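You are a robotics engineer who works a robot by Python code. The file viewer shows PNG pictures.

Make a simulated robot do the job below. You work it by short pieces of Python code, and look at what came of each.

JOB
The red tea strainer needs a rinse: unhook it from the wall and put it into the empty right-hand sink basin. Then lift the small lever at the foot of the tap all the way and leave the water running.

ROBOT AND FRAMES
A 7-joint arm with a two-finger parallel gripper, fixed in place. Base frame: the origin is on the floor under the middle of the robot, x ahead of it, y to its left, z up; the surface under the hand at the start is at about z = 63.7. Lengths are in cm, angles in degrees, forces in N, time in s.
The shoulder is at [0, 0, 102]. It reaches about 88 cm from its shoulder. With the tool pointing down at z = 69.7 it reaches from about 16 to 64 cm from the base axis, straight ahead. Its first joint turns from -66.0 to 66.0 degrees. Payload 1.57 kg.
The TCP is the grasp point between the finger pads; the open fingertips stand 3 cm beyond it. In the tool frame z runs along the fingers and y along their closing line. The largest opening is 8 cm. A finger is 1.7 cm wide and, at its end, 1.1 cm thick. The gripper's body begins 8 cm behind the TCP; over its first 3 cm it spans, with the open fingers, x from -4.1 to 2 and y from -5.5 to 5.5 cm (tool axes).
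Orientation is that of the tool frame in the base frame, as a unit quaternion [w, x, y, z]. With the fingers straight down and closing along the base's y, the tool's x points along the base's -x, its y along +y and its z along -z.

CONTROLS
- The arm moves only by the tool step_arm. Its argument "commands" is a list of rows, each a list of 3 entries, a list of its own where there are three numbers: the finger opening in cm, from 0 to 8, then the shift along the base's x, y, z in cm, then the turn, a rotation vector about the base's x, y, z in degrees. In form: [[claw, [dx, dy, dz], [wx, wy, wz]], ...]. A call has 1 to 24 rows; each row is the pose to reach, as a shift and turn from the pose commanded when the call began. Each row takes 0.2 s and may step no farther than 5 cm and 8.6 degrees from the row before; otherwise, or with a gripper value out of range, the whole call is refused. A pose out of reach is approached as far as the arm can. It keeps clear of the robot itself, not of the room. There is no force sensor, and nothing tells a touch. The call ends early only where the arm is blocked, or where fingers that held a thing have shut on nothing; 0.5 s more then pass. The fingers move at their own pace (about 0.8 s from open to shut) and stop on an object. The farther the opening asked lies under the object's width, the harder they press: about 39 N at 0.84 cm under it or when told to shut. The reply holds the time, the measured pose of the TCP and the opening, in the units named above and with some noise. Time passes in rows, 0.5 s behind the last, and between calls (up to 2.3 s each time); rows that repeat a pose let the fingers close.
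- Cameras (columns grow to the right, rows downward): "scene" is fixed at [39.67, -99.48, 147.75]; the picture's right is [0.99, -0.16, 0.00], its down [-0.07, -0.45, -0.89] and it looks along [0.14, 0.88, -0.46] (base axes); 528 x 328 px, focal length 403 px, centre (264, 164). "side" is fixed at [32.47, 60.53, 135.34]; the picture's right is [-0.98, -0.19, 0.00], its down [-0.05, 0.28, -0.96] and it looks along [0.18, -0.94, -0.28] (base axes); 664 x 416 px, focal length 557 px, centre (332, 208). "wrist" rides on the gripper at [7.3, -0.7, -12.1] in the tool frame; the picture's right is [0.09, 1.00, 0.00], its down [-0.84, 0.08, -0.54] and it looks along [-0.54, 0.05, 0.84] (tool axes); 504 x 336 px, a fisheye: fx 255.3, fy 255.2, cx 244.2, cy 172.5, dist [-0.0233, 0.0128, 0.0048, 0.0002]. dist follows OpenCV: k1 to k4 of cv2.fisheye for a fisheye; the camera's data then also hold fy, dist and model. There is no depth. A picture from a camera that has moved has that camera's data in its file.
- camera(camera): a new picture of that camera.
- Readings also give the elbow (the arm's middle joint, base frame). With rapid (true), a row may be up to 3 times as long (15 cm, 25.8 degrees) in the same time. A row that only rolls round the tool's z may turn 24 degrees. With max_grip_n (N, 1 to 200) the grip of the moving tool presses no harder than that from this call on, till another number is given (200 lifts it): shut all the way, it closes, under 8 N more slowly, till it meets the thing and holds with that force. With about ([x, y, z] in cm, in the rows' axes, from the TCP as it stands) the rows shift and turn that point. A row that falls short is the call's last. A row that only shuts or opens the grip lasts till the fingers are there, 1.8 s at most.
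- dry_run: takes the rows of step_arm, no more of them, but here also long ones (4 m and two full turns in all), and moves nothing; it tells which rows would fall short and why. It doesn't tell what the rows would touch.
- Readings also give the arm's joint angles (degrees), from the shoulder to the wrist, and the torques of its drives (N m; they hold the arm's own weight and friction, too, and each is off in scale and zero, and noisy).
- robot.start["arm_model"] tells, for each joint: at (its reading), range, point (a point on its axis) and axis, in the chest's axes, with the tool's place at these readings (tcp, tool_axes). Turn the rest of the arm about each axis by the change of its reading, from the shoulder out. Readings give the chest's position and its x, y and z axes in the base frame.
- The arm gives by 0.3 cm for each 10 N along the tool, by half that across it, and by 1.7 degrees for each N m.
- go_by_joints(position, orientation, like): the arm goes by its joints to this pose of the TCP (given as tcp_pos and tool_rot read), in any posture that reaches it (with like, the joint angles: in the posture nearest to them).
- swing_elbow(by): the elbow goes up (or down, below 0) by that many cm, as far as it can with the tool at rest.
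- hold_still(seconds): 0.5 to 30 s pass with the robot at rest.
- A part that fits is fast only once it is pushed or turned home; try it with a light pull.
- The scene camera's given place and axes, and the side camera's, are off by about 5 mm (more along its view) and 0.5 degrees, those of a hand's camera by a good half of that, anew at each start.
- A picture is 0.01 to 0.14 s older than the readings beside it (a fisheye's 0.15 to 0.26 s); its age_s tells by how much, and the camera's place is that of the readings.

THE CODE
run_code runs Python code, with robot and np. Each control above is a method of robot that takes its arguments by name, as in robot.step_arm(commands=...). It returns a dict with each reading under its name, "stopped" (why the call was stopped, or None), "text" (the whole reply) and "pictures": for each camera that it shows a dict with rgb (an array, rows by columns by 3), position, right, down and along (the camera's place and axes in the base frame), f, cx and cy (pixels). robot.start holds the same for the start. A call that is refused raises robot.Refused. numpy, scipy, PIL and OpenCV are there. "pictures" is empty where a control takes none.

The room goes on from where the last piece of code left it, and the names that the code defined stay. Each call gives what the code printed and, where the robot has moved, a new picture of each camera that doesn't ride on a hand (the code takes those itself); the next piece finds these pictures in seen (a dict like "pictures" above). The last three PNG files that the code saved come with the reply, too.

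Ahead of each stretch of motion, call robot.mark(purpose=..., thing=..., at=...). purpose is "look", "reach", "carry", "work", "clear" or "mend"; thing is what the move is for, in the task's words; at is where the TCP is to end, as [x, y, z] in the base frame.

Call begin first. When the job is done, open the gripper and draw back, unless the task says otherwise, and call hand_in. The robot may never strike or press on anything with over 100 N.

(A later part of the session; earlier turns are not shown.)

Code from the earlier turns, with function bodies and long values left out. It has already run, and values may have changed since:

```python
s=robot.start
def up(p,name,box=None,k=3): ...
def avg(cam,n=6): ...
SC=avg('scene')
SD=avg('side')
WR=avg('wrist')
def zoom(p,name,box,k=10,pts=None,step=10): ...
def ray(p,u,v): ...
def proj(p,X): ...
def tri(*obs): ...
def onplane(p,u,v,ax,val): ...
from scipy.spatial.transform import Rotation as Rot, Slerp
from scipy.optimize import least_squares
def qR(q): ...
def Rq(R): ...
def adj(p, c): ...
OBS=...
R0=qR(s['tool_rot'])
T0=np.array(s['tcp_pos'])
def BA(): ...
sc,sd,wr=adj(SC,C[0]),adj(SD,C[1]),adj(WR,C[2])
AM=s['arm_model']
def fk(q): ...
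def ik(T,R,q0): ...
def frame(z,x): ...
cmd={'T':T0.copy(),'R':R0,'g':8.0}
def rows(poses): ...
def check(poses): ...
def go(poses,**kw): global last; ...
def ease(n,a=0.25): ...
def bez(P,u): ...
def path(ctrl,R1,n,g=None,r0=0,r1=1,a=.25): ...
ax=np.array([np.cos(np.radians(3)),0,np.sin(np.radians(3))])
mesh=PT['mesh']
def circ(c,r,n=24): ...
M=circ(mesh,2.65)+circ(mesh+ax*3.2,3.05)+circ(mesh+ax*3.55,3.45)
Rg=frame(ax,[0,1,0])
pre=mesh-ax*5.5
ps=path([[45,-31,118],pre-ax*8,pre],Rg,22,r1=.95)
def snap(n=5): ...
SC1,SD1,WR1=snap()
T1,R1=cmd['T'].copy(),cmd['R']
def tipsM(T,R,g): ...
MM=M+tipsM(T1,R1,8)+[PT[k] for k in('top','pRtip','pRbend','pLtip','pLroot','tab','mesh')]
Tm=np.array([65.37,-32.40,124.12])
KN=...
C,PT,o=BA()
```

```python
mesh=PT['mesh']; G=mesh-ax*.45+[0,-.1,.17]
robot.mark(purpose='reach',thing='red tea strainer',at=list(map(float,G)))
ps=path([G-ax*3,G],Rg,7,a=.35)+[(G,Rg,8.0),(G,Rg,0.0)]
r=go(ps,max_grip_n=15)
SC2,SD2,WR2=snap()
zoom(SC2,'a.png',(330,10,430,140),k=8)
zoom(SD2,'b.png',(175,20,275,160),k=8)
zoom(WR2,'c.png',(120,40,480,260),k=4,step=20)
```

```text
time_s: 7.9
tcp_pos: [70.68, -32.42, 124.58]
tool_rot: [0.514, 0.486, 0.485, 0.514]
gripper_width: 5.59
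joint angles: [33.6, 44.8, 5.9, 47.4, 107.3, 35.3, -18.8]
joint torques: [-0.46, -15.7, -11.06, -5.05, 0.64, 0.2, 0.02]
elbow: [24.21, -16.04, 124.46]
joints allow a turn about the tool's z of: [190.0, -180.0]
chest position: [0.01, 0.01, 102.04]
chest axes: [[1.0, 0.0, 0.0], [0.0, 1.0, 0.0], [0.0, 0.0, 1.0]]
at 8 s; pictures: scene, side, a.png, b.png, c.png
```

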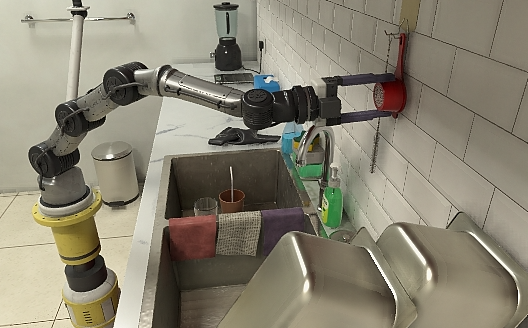

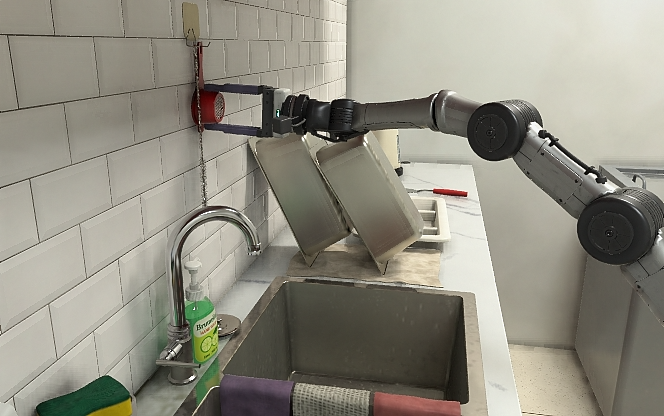

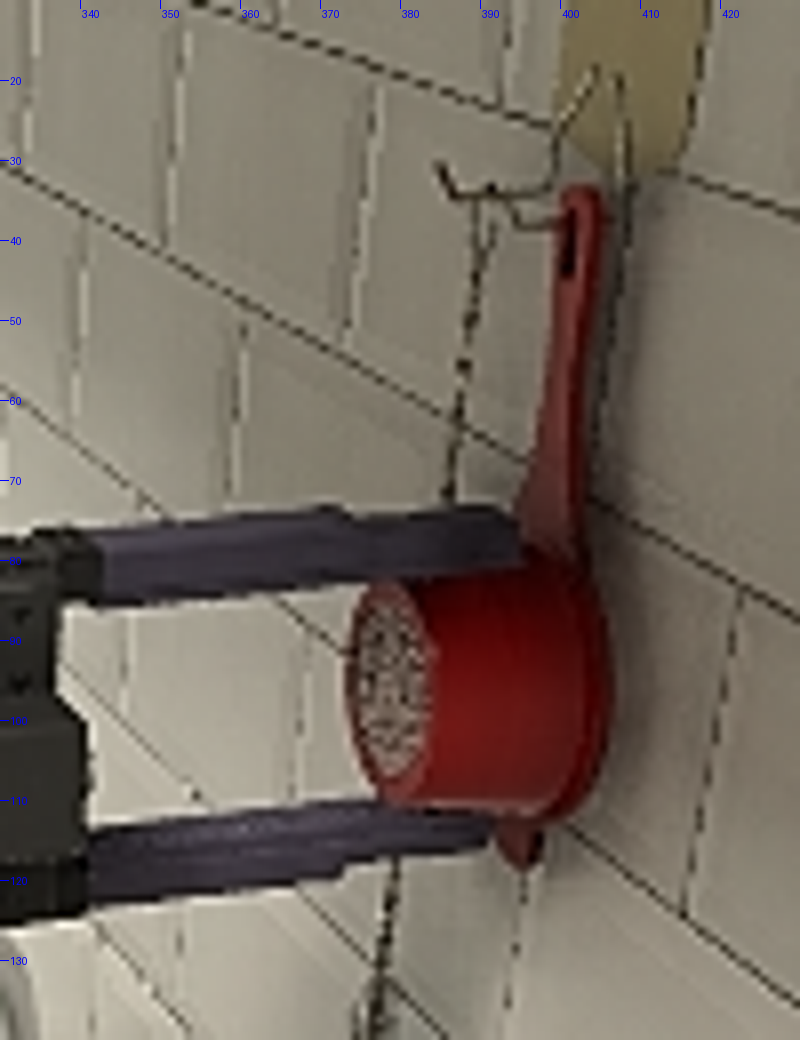

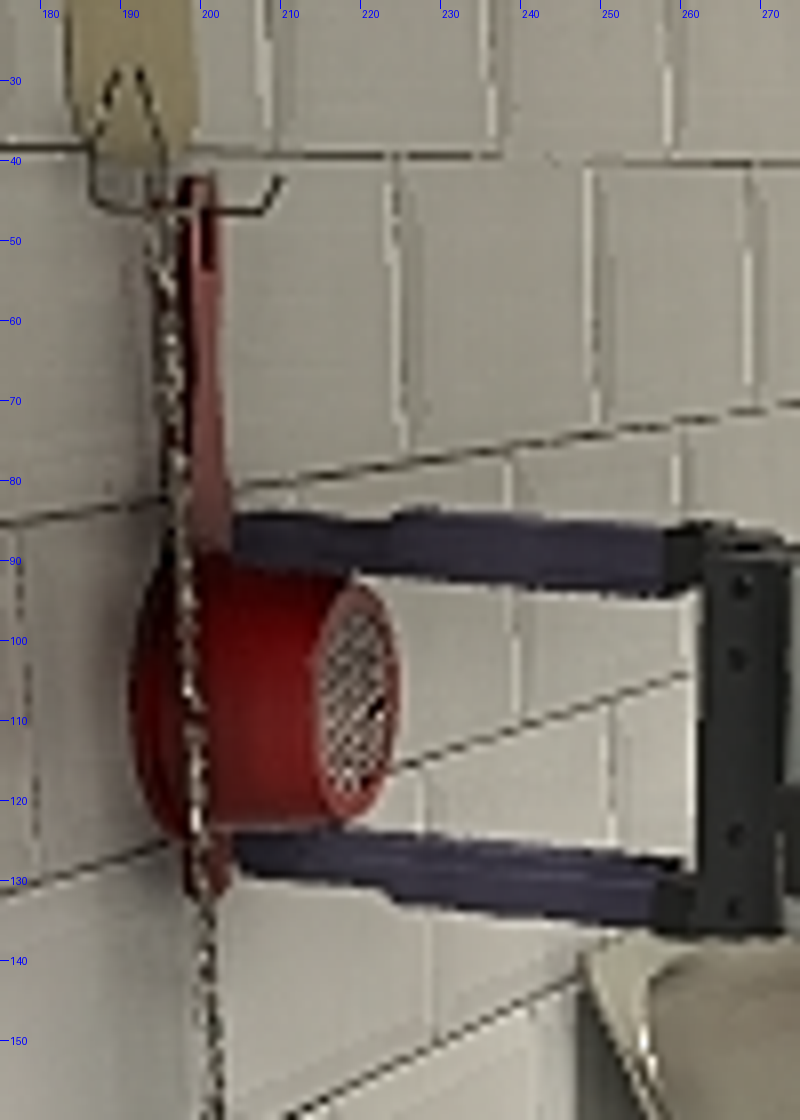

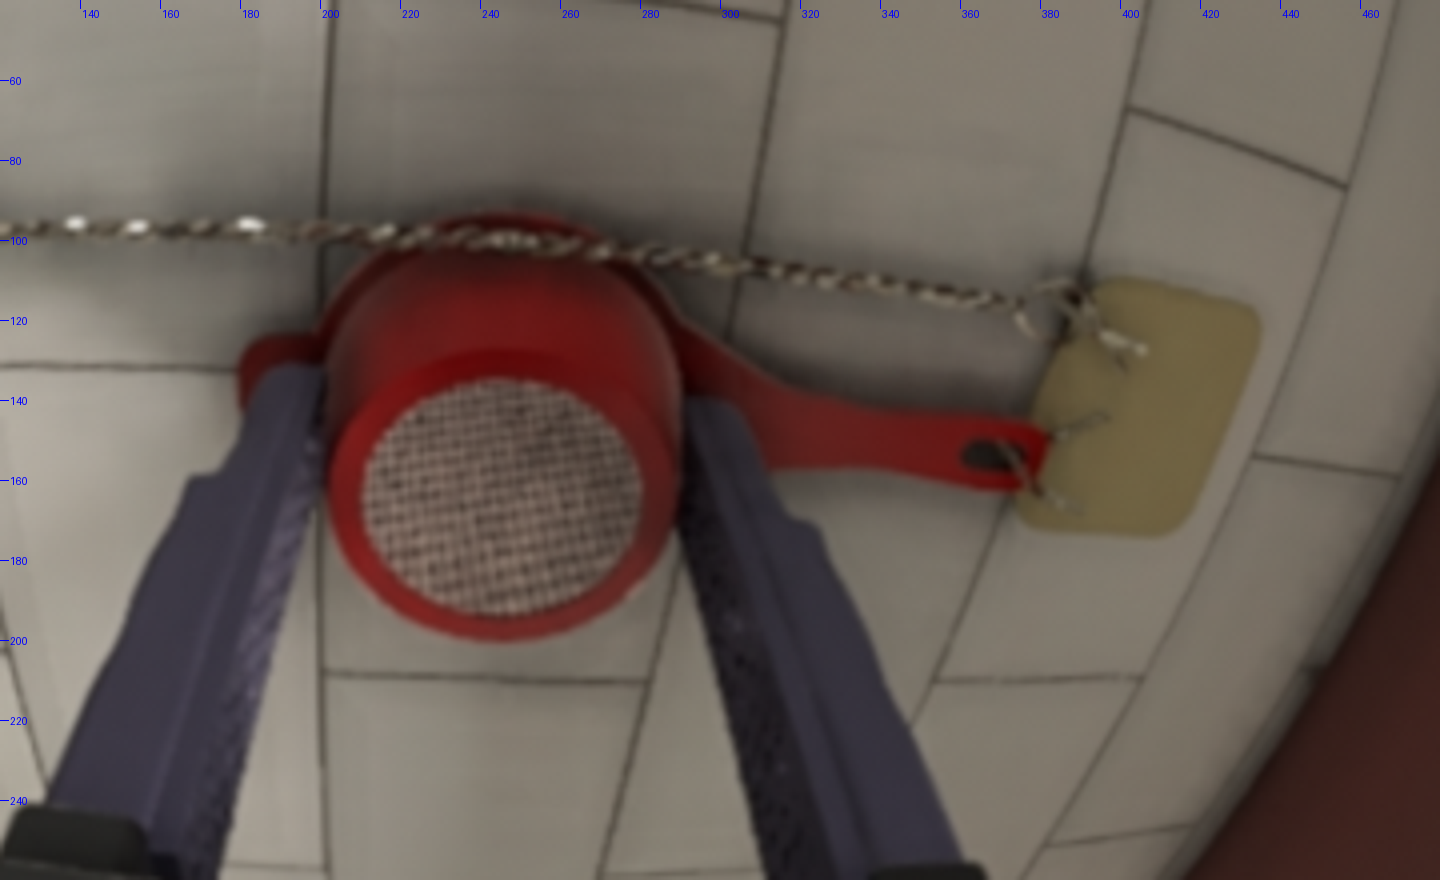

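```python
A=lambda p: adj(p,C[p['n']])
print(tri((A(SC),391.3,33),(A(SD),209.8,41.8),(A(WR2),390,168)),tri((A(SC),394.5,38.2),(A(SD),207.7,46.3),(A(WR2),379,162.5)))
slot,e=tri((A(SC),401.5,40.3),(A(SD),200.5,49.4),(A(WR2),368.5,153.8)); print(slot,e)
ps=[]
for dx,dz,th in [(-.1,.2,-1),(-.35,.42,-2.4),(-.7,.62,-3.6),(-1.1,.8,-4),(-1.5,.97,-4),(-1.9,1.17,-4),(-2.35,1.32,-4),(-3,1.42,-4),(-4,1.5,-4),(-5,1.5,-4)]:
    Rr=Rot.from_euler('x',th,degrees=True)
    ps.append((slot+[dx,0,dz]+Rr.apply(G-slot),Rr*Rg,0.0))
robot.mark(purpose='carry',thing='red tea strainer',at=list(map(float,ps[-1][0])))
r=go(ps)
SC3,SD3,WR3=snap()
zoom(SC3,'a.png',(310,0,430,180),k=7)
zoom(SD3,'b.png',(175,10,295,210),k=6)
zoom(WR3,'c.png',(120,40,480,260),k=4,step=20)
```

```text
(array([ 71.9 , -32.49, 135.65]), [array([1.3, 0.9]), array([1.1, 0.2]), array([ 2.6, -1.8])]) (array([ 72.47, -32.53, 134.86]), [array([0.7, 0.4]), array([0.4, 0.5]), array([ 2. , -0.6])])
[ 73.78 -32.51 134.45] [array([0.5, 0.5]), array([ 0.6, -0.1]), array([ 0.7, -1.1])]
time_s: 10.3
tcp_pos: [65.6, -32.97, 126.01]
tool_rot: [0.53, 0.469, 0.504, 0.495]
gripper_width: 5.59
joint angles: [37.2, 34.3, 10.8, 57.1, 109.9, 40.0, -27.0]
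joint torques: [-0.3, -13.79, -11.01, -5.24, 0.61, 0.28, 0.06]
elbow: [20.59, -15.48, 128.14]
joints allow a turn about the tool's z of: [200.0, -170.0]
chest position: [0.01, 0.01, 102.04]
chest axes: [[1.0, 0.0, 0.0], [0.0, 1.0, 0.0], [0.0, 0.0, 1.0]]
at 10 s; pictures: scene, side, a.png, b.png, c.png
```

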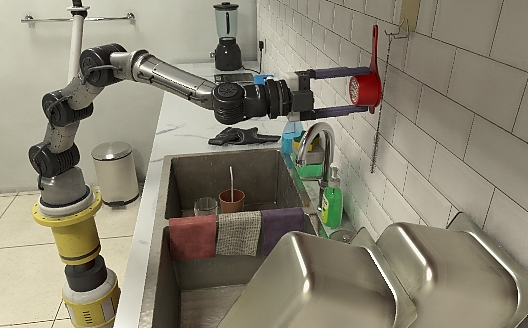

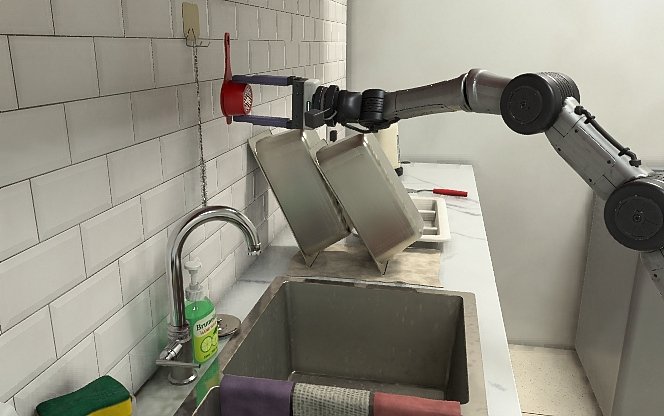

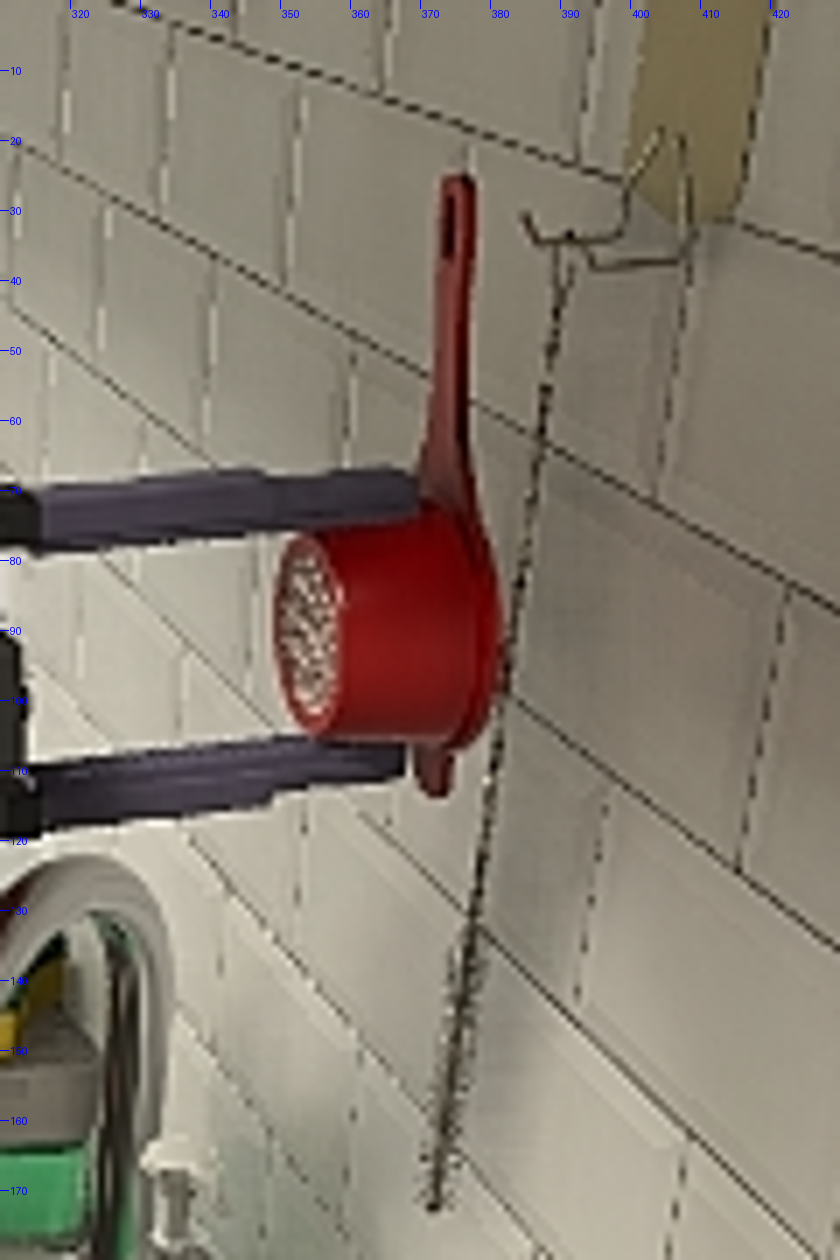

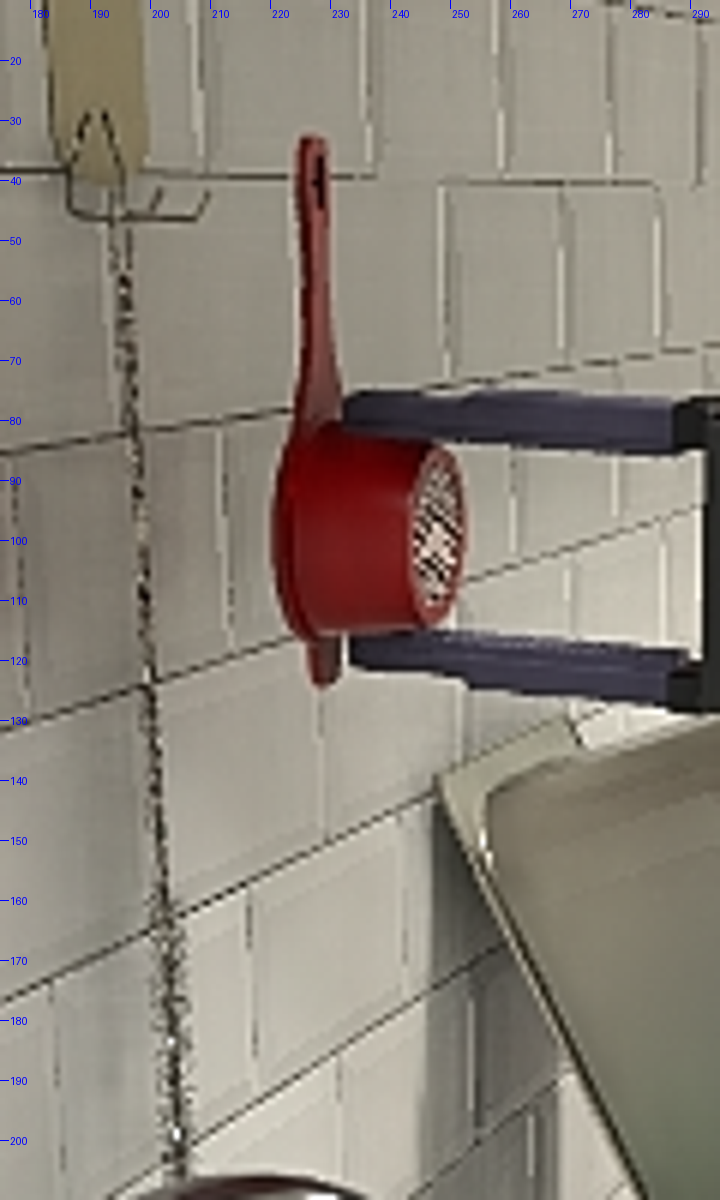

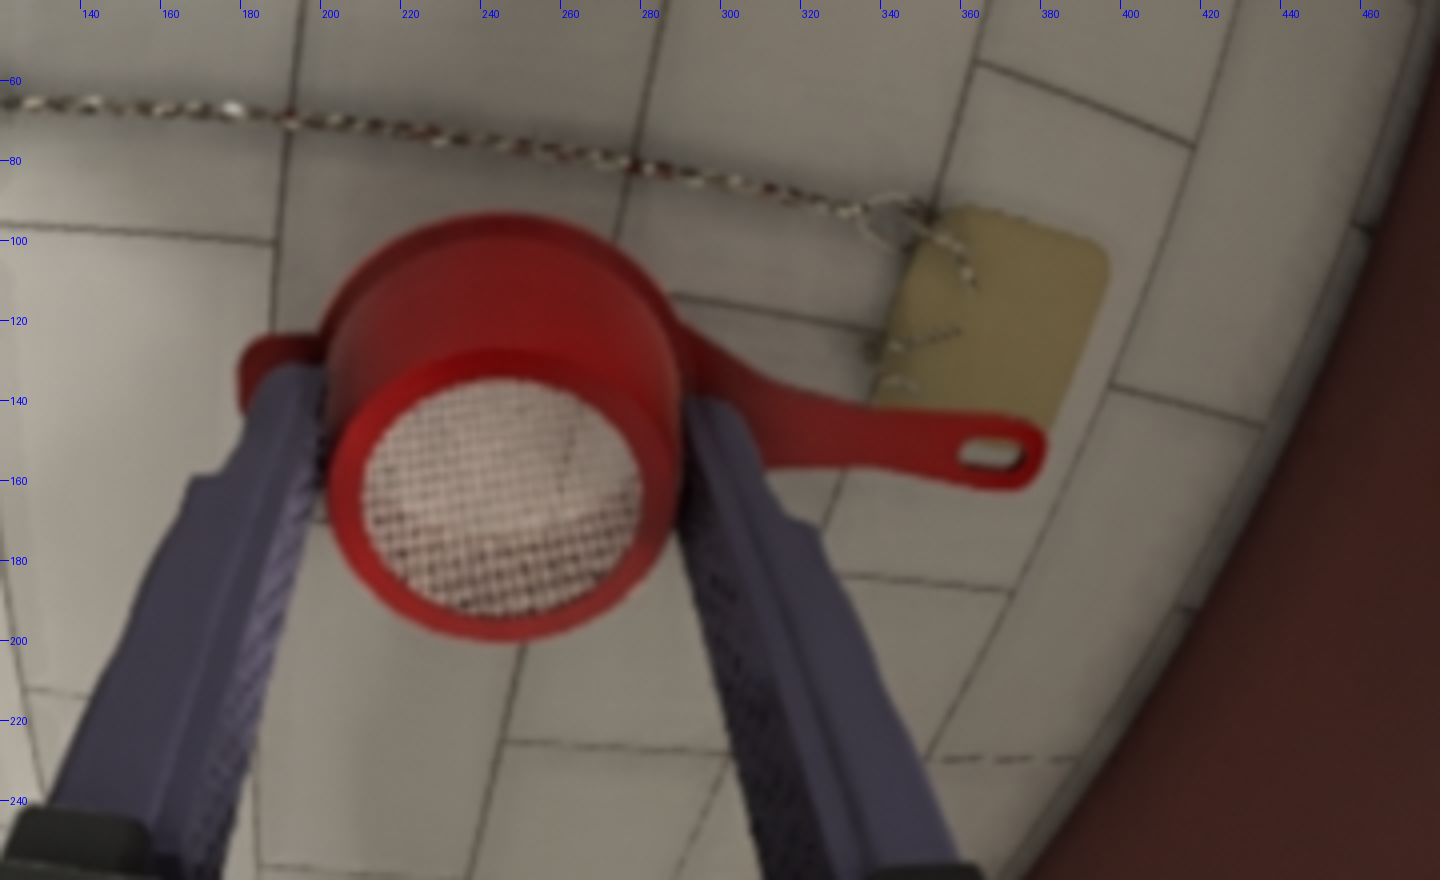

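```python
T3,R3=cmd['T'].copy(),cmd['R']
for n,ob in [('top',[(A(SC3),375.3,24.8),(A(SD3),227,32.3),(A(WR3),381.5,153)]),('tab',[(A(SC3),372,114),(A(SD3),229,124.5),(A(WR3),179,136)]),('mesh',[(A(SC3),353.7,90),(A(SD3),247.7,99.3),(A(WR3),245.5,165.5)])]:
    X,e=tri(*ob); print(n,R3.inv().apply(X-T3),e)
def tc(z,r,n=30): return [T3+R3.apply([r*np.cos(t),r*np.sin(t),z]) for t in np.linspace(0,2*np.pi,n,endpoint=False)]
zoom(SD3,'a.png',(210,25,270,135),k=10,pts=[proj(A(SD3),m) for m in tc(4.05,3.45)+tipsM(T3,R3,5.6)])
Rd=R0
ps=path([[50,-32,124],[41.5,-30.5,112],[41.5,-30.5,95],[41.5,-30.5,72]],Rd,24,r0=0.0,r1=.68,a=.2); print(check(ps))
q=np.array(last['joint angles'])
for i,(T,R,g) in enumerate(ps):
    q,e=ik(T,R,q); print(T,q,round(e,2),fk(q)[2][3],T+R.apply([0,11,4]))
print(robot.dry_run(commands=rows(ps))['text'])
```

```text
top [-0.09 10.82  3.74] [array([ 0.4, -0. ]), array([0.5, 0.2]), array([ 0.4, -0.7])]
tab [-0.22 -4.85  3.82] [array([0.3, 0.6]), array([ 0.7, -0.1]), array([ 1.2, -1.7])]
mesh [-0.11 -0.08  0.24] [array([0.3, 0.8]), array([ 0.6, -0.2]), array([ 1.9, -1.8])]
(24, [np.float64(3.420779308683337), np.float64(9.143116420087678)])
[ 65.23 -32.95 126.15] [ 37.61  34.31  10.42  57.18 108.1   40.72 -25.98] 0.0 [ 20.17 -15.54 128.42] [ 68.76 -32.04 137.27]
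[ 64.18 -32.89 125.97] [ 38.76  33.39  10.09  58.39 104.12  42.67 -24.5 ] 0.0 [ 19.47 -15.63 128.91] [ 68.01 -31.55 136.95]
[ 62.45 -32.77 125.58] [ 40.59  32.06   9.59  60.02  97.94  45.98 -22.55] 0.0 [ 18.4  -15.76 129.61] [ 66.76 -30.73 136.27]
[ 60.07 -32.59 124.86] [ 42.97  30.55   8.99  61.67  90.13  50.67 -20.83] 0.0 [ 17.1  -15.93 130.38] [ 64.96 -29.56 135.05]
[ 57.14 -32.34 123.59] [ 45.63  29.13   8.41  63.05  81.3   56.54 -20.2 ] 0.0 [ 15.76 -16.1  131.09] [ 62.64 -28.05 132.99]
[ 54.23 -32.07 121.81] [ 47.85  28.13   8.03  63.99  72.92  62.17 -21.14] 0.0 [ 14.72 -16.26 131.57] [ 60.17 -26.47 130.19]
[ 51.63 -31.8  119.61] [ 49.33  27.51   7.92  64.71  65.17  66.75 -23.33] 0.0 [ 14.07 -16.37 131.83] [ 57.79 -24.96 126.83]
[ 49.37 -31.55 117.06] [ 50.02  27.17   8.08  65.42  57.71  69.98 -26.33] 0.0 [ 13.78 -16.43 131.92] [ 55.54 -23.57 122.99]
[ 47.48 -31.33 114.22] [ 49.92  27.04   8.51  66.22  50.33  71.74 -29.67] 0.0 [ 13.83 -16.43 131.87] [ 53.43 -22.34 118.78]
[ 45.94 -31.14 111.17] [ 49.09  27.09   9.2   67.16  42.95  72.06 -32.91] 0.0 [ 14.19 -16.37 131.69] [ 51.45 -21.3  114.3 ]
[ 44.73 -30.98 107.98] [ 47.61  27.34  10.12  68.21  35.52  71.11 -35.69] 0.0 [ 14.83 -16.25 131.39] [ 49.59 -20.46 109.67]
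[ 43.78 -30.84 104.69] [ 45.6   27.81  11.25  69.34  28.    69.13 -37.71] 0.0 [ 15.74 -16.07 130.93] [ 47.81 -19.86 104.96]
[ 43.06 -30.74 101.35] [ 43.16  28.57  12.58  70.45  20.31  66.42 -38.73] 0.0 [ 16.89 -15.84 130.3 ] [ 46.08 -19.49 100.25]
[ 42.53 -30.66  97.97] [ 40.41  29.71  14.07  71.46  12.34  63.31 -38.58] 0.0 [ 18.29 -15.57 129.45] [ 44.4  -19.35  95.6 ]
[ 42.15 -30.6   94.57] [ 37.45  31.31  15.72  72.22   3.98  60.16 -37.14] 0.0 [ 19.91 -15.25 128.33] [ 42.75 -19.46  91.05]
[ 41.88 -30.56  91.16] [ 36.12  32.86  17.76  73.24  -0.    56.14 -36.12] 0.0 [ 21.11 -15.4  127.07] [ 41.88 -19.56  87.16]
[ 41.7  -30.53  87.75] [ 36.21  34.53  19.89  74.08  -0.    51.51 -36.21] 0.0 [ 21.93 -16.05 125.69] [ 41.7  -19.53  83.75]
[ 41.59 -30.52  84.33] [ 36.27  36.76  21.77  74.22  -0.    47.24 -36.26] 0.0 [ 22.84 -16.75 124.05] [ 41.59 -19.52  80.33]
[ 41.53 -30.51  80.91] [ 36.3   39.5   23.41  73.74  -0.    43.36 -36.29] 0.0 [ 23.79 -17.47 122.17] [ 41.53 -19.51  76.91]
[ 41.51 -30.5   77.7 ] [ 36.31  42.49  24.7   72.75  -0.    40.06 -36.3 ] 0.0 [ 24.68 -18.13 120.19] [ 41.51 -19.5   73.7 ]
[ 41.5  -30.5   75.21] [ 36.31  45.06  25.54  71.66  -0.    37.73 -36.31] 0.0 [ 25.36 -18.63 118.53] [ 41.5  -19.5   71.21]
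[ 41.5  -30.5   73.43] [ 36.32  47.03  26.04  70.72  -0.    36.21 -36.31] 0.0 [ 25.82 -18.97 117.28] [ 41.5  -19.5   69.43]
[ 41.5  -30.5   72.36] [ 36.32  48.27  26.31  70.09  -0.    35.34 -36.31] 0.0 [ 26.08 -19.17 116.5 ] [ 41.5  -19.5   68.36]
[ 41.5 -30.5  72. ] [ 36.32  48.69  26.39  69.86  -0.    35.06 -36.31] 0.0 [ 26.17 -19.23 116.23] [ 41.5 -19.5  68. ]
every row is in reach
at 10 s; pictures: scene, side, a.png
```

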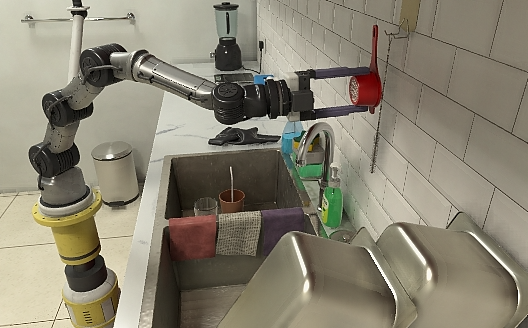

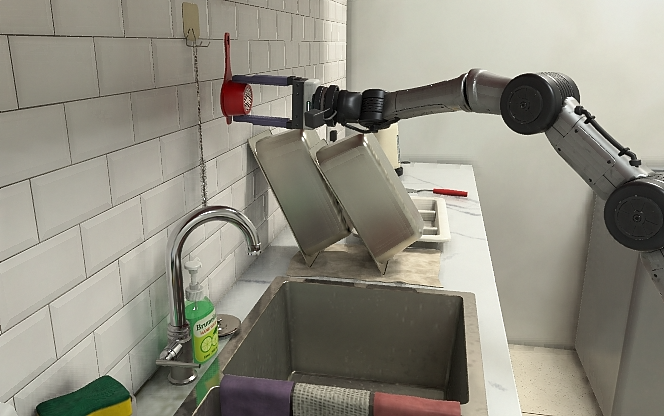

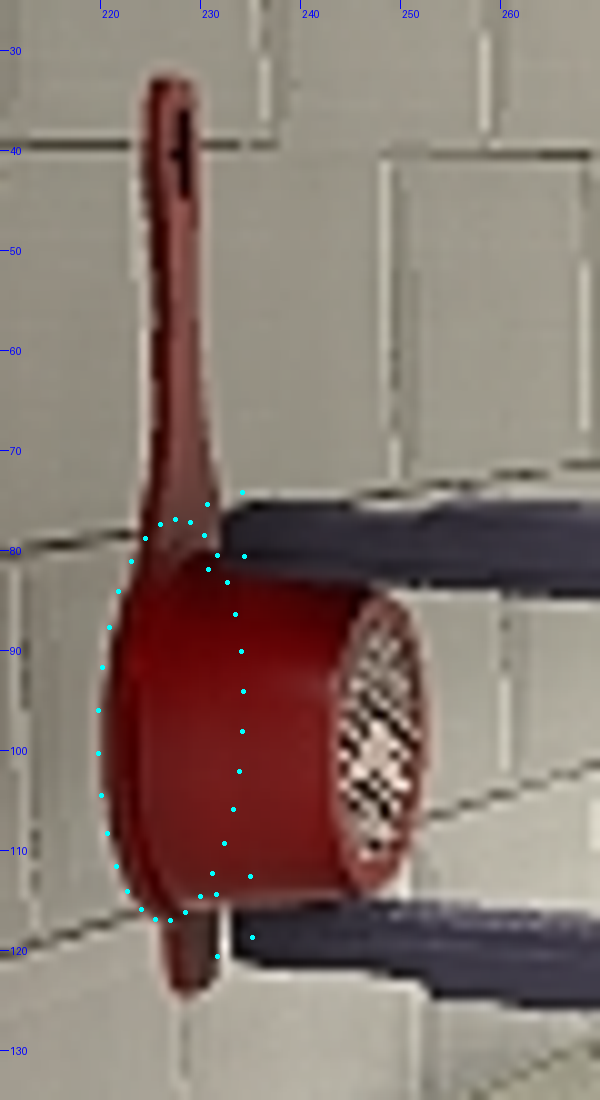

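```python
ps=path([[50,-32,124],[41.5,-31,112],[41.5,-31,95],[41.5,-31,70.2]],Rd,24,r0=0.0,r1=.74,a=.2); print(check(ps))
robot.mark(purpose='carry',thing='red tea strainer',at=[41.5,-31,67.7])
r=go(ps)
SC4,SD4,WR4=snap()
zoom(WR4,'c.png',(0,0,504,336),k=3,step=20,pts=[proj(A(WR4),onplane(A(WR),u,v,2,63.7)) for u,v in [(169,27),(303,37),(240,97.5),(218.5,118),(262,119),(240,138),(216,69.3),(208,81),(229,84),(225.3,79.3),(233,79),(223,86.7),(193,74),(212,61.5)]])
zoom(SC4,'a.png',(150,200,290,328),k=7)
```

```text
(24, [np.float64(3.5118427400565575), np.float64(8.40178265629681)])
time_s: 15.4
tcp_pos: [41.66, -30.99, 70.08]
tool_rot: [0.002, -0.001, 1.0, -0.001]
gripper_width: 5.59
joint angles: [36.7, 52.5, 24.0, 70.0, 0.1, 33.3, -37.0]
joint torques: [-0.69, -14.94, -8.92, -2.82, 0.07, -0.22, 0.01]
elbow: [26.84, -19.91, 114.86]
joints allow a turn about the tool's z of: [210.0, -130.0]
chest position: [0.01, 0.01, 102.04]
chest axes: [[1.0, 0.0, 0.0], [0.0, 1.0, 0.0], [0.0, 0.0, 1.0]]
at 15 s; pictures: scene, side, c.png, a.png
```

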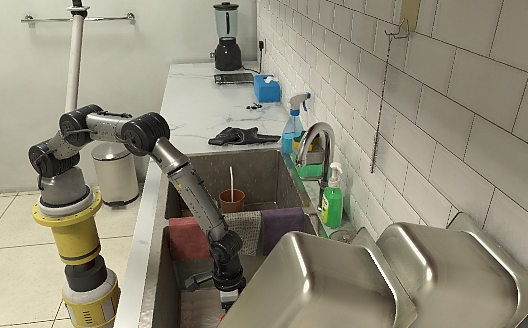

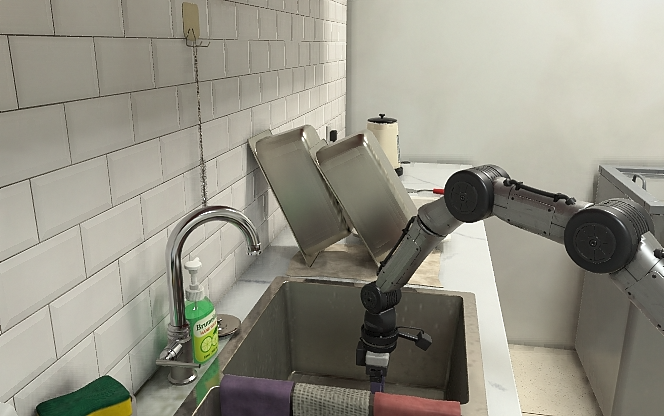

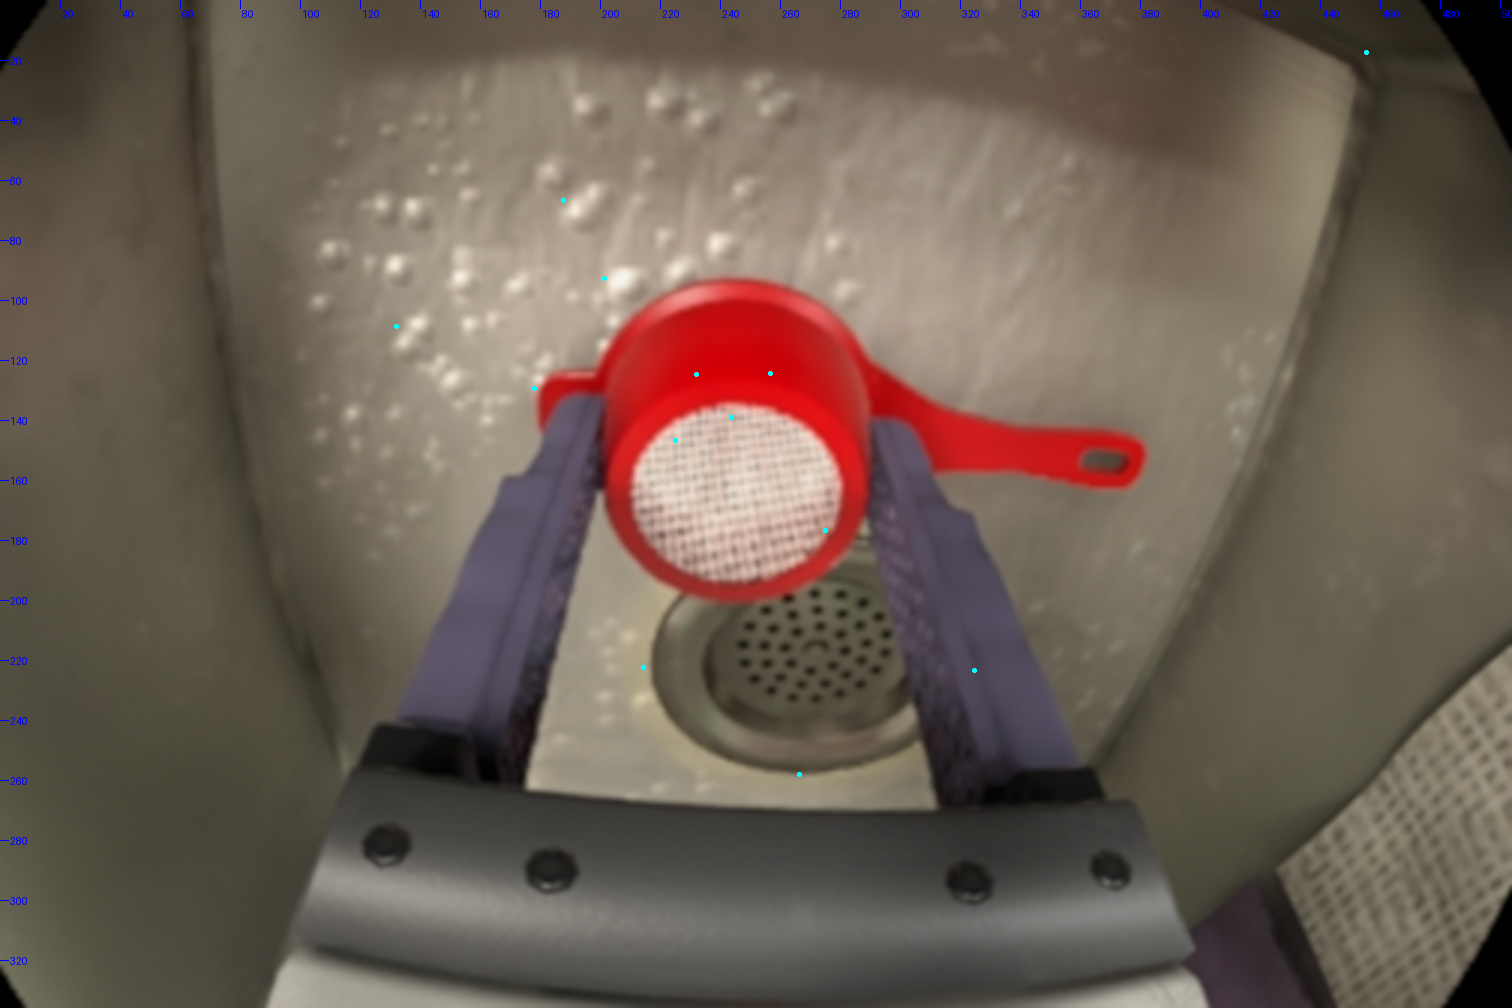

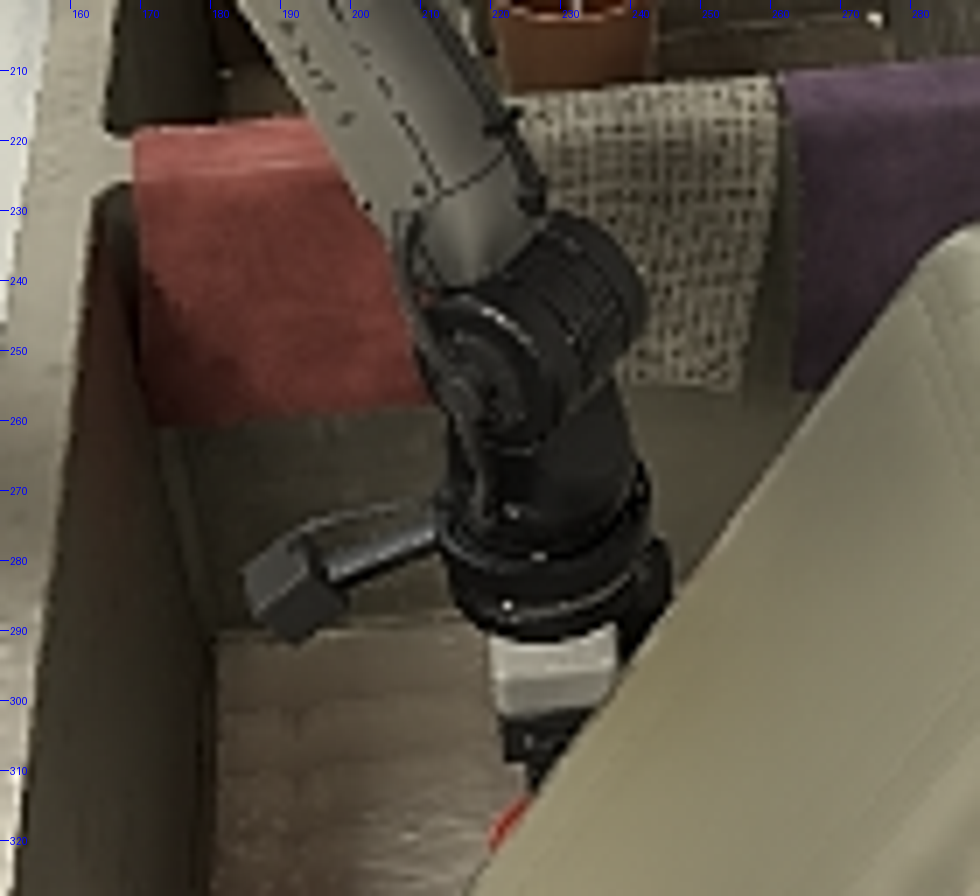

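```python
for a,b in [((216,69.3),(207.5,93.3)),((212,61.5),(193,68.5)),((193,74),(137.5,110.5)),((212.5,52),(196,35)),((220,51.5),(221,33)),((236.8,65),(278,81)),((183.7,65.3),(110,84)),((218.5,118),(217,221)),((303,37),(455,22)),((216.7,123.7),(213,233))]:
    print(tri((A(WR),*a),(A(WR4),*b)))
print(WR4['position'],WR4['along'],WR['position'],WR['along'])
```

```text
(array([ 39.45, -34.28,  62.75]), [array([0.8, 0.3]), array([-2.6, -0.8])])
(array([ 37.93, -35.88,  59.91]), [array([0.2, 0.5]), array([-0.6, -1.3])])
(array([ 41.11, -40.28,  62.67]), [array([0.4, 0.6]), array([-1.2, -1.7])])
(array([ 35.15, -35.92,  59.29]), [array([ 0.4, -0.4]), array([-1.3,  1.3])])
(array([ 34.65, -33.56,  62.74]), [array([0.9, 0. ]), array([-3.2,  0. ])])
(array([ 37.24, -29.27,  66.59]), [array([ 0.1, -0.2]), array([-0.3,  0.7])])
(array([ 38.88, -43.  ,  62.13]), [array([0.1, 0.4]), array([-0.3, -1.1])])
(array([ 52.61, -32.9 ,  63.28]), [array([0.5, 0. ]), array([-1.3, -0. ])])
(array([ 28.67, -13.79,  63.51]), [array([0.2, 0.8]), array([-0.3, -2.2])])
(array([ 54.2 , -33.28,  63.56]), [array([0.5, 0. ]), array([-1.3, -0. ])])
[ 34.13 -31.57  82.11] [ 0.54  0.05 -0.84] [ 27.98 -28.42 127.48] [ 0.54  0.05 -0.84]
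at 15 s; pictures: none, as the robot has not moved
```

```python
pairs=[((216,69.3),(207.5,93.3)),((212,61.5),(193,68.5)),((193,74),(137.5,110.5)),((212.5,52),(196,35)),((220,51.5),(221,33)),((236.8,65),(278,81)),((183.7,65.3),(110,84)),((218.5,118),(217,221)),((216.7,123.7),(213,233)),((240,138),(268,257.5))]
for z in (62.5,63,63.4,63.7,64,64.5):
    D=np.array([onplane(A(WR),*a,2,z)-onplane(A(WR4),*b,2,z) for a,b in pairs]); print(z,D.mean(0),np.sqrt(((D-D.mean(0))**2).sum(1).mean()).round(3))
print(np.array([onplane(A(WR),*a,2,63.7)-onplane(A(WR4),*b,2,63.7) for a,b in pairs]))
zoom(WR,'a.png',(165,40,275,145),k=10)
```

```text
62.5 [-0.28 -0.36  0.  ] 0.316
63 [-0.16 -0.38  0.  ] 0.171
63.4 [-0.06 -0.4  -0.  ] 0.128
63.7 [ 0.01 -0.41  0.  ] 0.179
64 [ 0.08 -0.42  0.  ] 0.263
64.5 [ 0.2  -0.44  0.  ] 0.424
[[-0.02 -0.45  0.  ]
 [-0.11 -0.4   0.  ]
 [-0.14 -0.46  0.  ]
 [-0.03 -0.53  0.  ]
 [-0.04 -0.46  0.  ]
 [-0.06 -0.5   0.  ]
 [-0.08 -0.57  0.  ]
 [ 0.27 -0.26  0.  ]
 [ 0.11 -0.28  0.  ]
 [ 0.16 -0.14  0.  ]]
at 15 s; pictures: a.png
```

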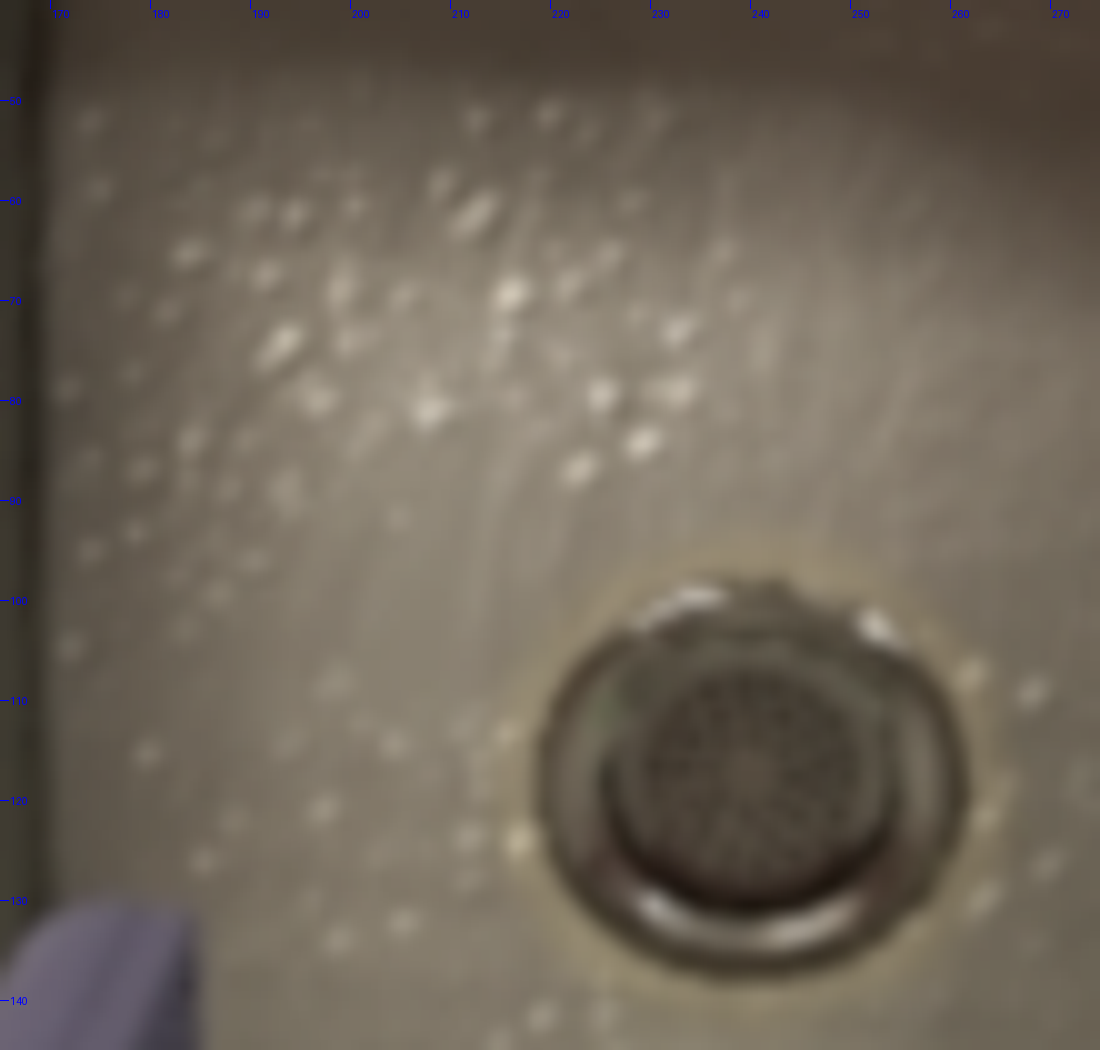

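```python
robot.mark(purpose='carry',thing='red tea strainer',at=[41.5,-31,67.6])
r=go([(np.array([41.5,-31,z]),Rd,0.0) for z in (69.4,68.6,68.05,67.75,67.62)])
WR5=avg('wrist',3); WR5['n']=2
if r['stopped'] is None:
    robot.mark(purpose='clear',thing='red tea strainer',at=[41.5,-31,67.6])
    r=go([(cmd['T'],Rd,7.5)])
WR6=avg('wrist',3); WR6['n']=2
zoom(WR5,'a.png',(100,40,440,280),k=3,step=20)
zoom(WR6,'b.png',(100,40,440,280),k=3,step=20)
print('lever tip',tri((A(SC),300,178.8),(A(SD),200,366)))
for y in (-3.3,-3.8,-4.3):
    print(y,[onplane(A(SD),*uv,1,y) for uv in [(200,366),(156,362),(165,362.5)]],onplane(A(SC),318,179,1,y))
print(onplane(A(SD),182.5,376.5,2,85.2))
zoom(SC,'c.png',(290,160,340,220),k=18)
```

```text
time_s: 16.6
tcp_pos: [41.52, -30.99, 67.88]
tool_rot: [0.002, -0.001, 1.0, 0.0]
gripper_width: 5.58
joint angles: [36.9, 55.4, 24.3, 68.0, 0.3, 32.1, -37.3]
joint torques: [-0.65, -10.55, -7.58, -2.84, 0.22, -0.77, -0.05]
elbow: [27.16, -20.43, 112.89]
joints allow a turn about the tool's z of: [210.0, -130.0]
chest position: [-0.0, 0.02, 102.04]
chest axes: [[1.0, 0.0, 0.0001], [0.0, 1.0, -0.0001], [-0.0001, 0.0001, 1.0]]
time_s: 17.6
tcp_pos: [41.55, -31.09, 67.45]
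tool_rot: [0.002, -0.001, 1.0, 0.0]
gripper_width: 7.48
joint angles: [36.9, 55.9, 24.4, 67.8, 0.3, 31.9, -37.3]
joint torques: [-0.46, -15.09, -9.0, -2.48, 0.1, -0.17, -0.01]
elbow: [27.04, -20.36, 112.78]
joints allow a turn about the tool's z of: [210.0, -130.0]
chest position: [0.01, 0.01, 102.04]
chest axes: [[1.0, 0.0, 0.0], [0.0, 1.0, 0.0], [0.0, 0.0, 1.0]]
lever tip (array([64.09, -3.8 , 91.68]), [array([-0.1,  0.1]), array([-0.2, -0.1])])
-3.3 [array([63.81, -3.3 , 92.01]), array([70.52, -3.3 , 91.81]), array([69.12, -3.3 , 91.91])] [69.5  -3.3  90.88]
-3.8 [array([64.06, -3.8 , 91.67]), array([70.82, -3.8 , 91.47]), array([69.41, -3.8 , 91.57])] [69.35 -3.8  91.17]
-4.3 [array([64.3 , -4.3 , 91.33]), array([71.12, -4.3 , 91.13]), array([69.7 , -4.3 , 91.23])] [69.19 -4.3  91.47]
[ 70.21 -10.    85.2 ]
at 18 s; pictures: scene, side, a.png, b.png, c.png
```

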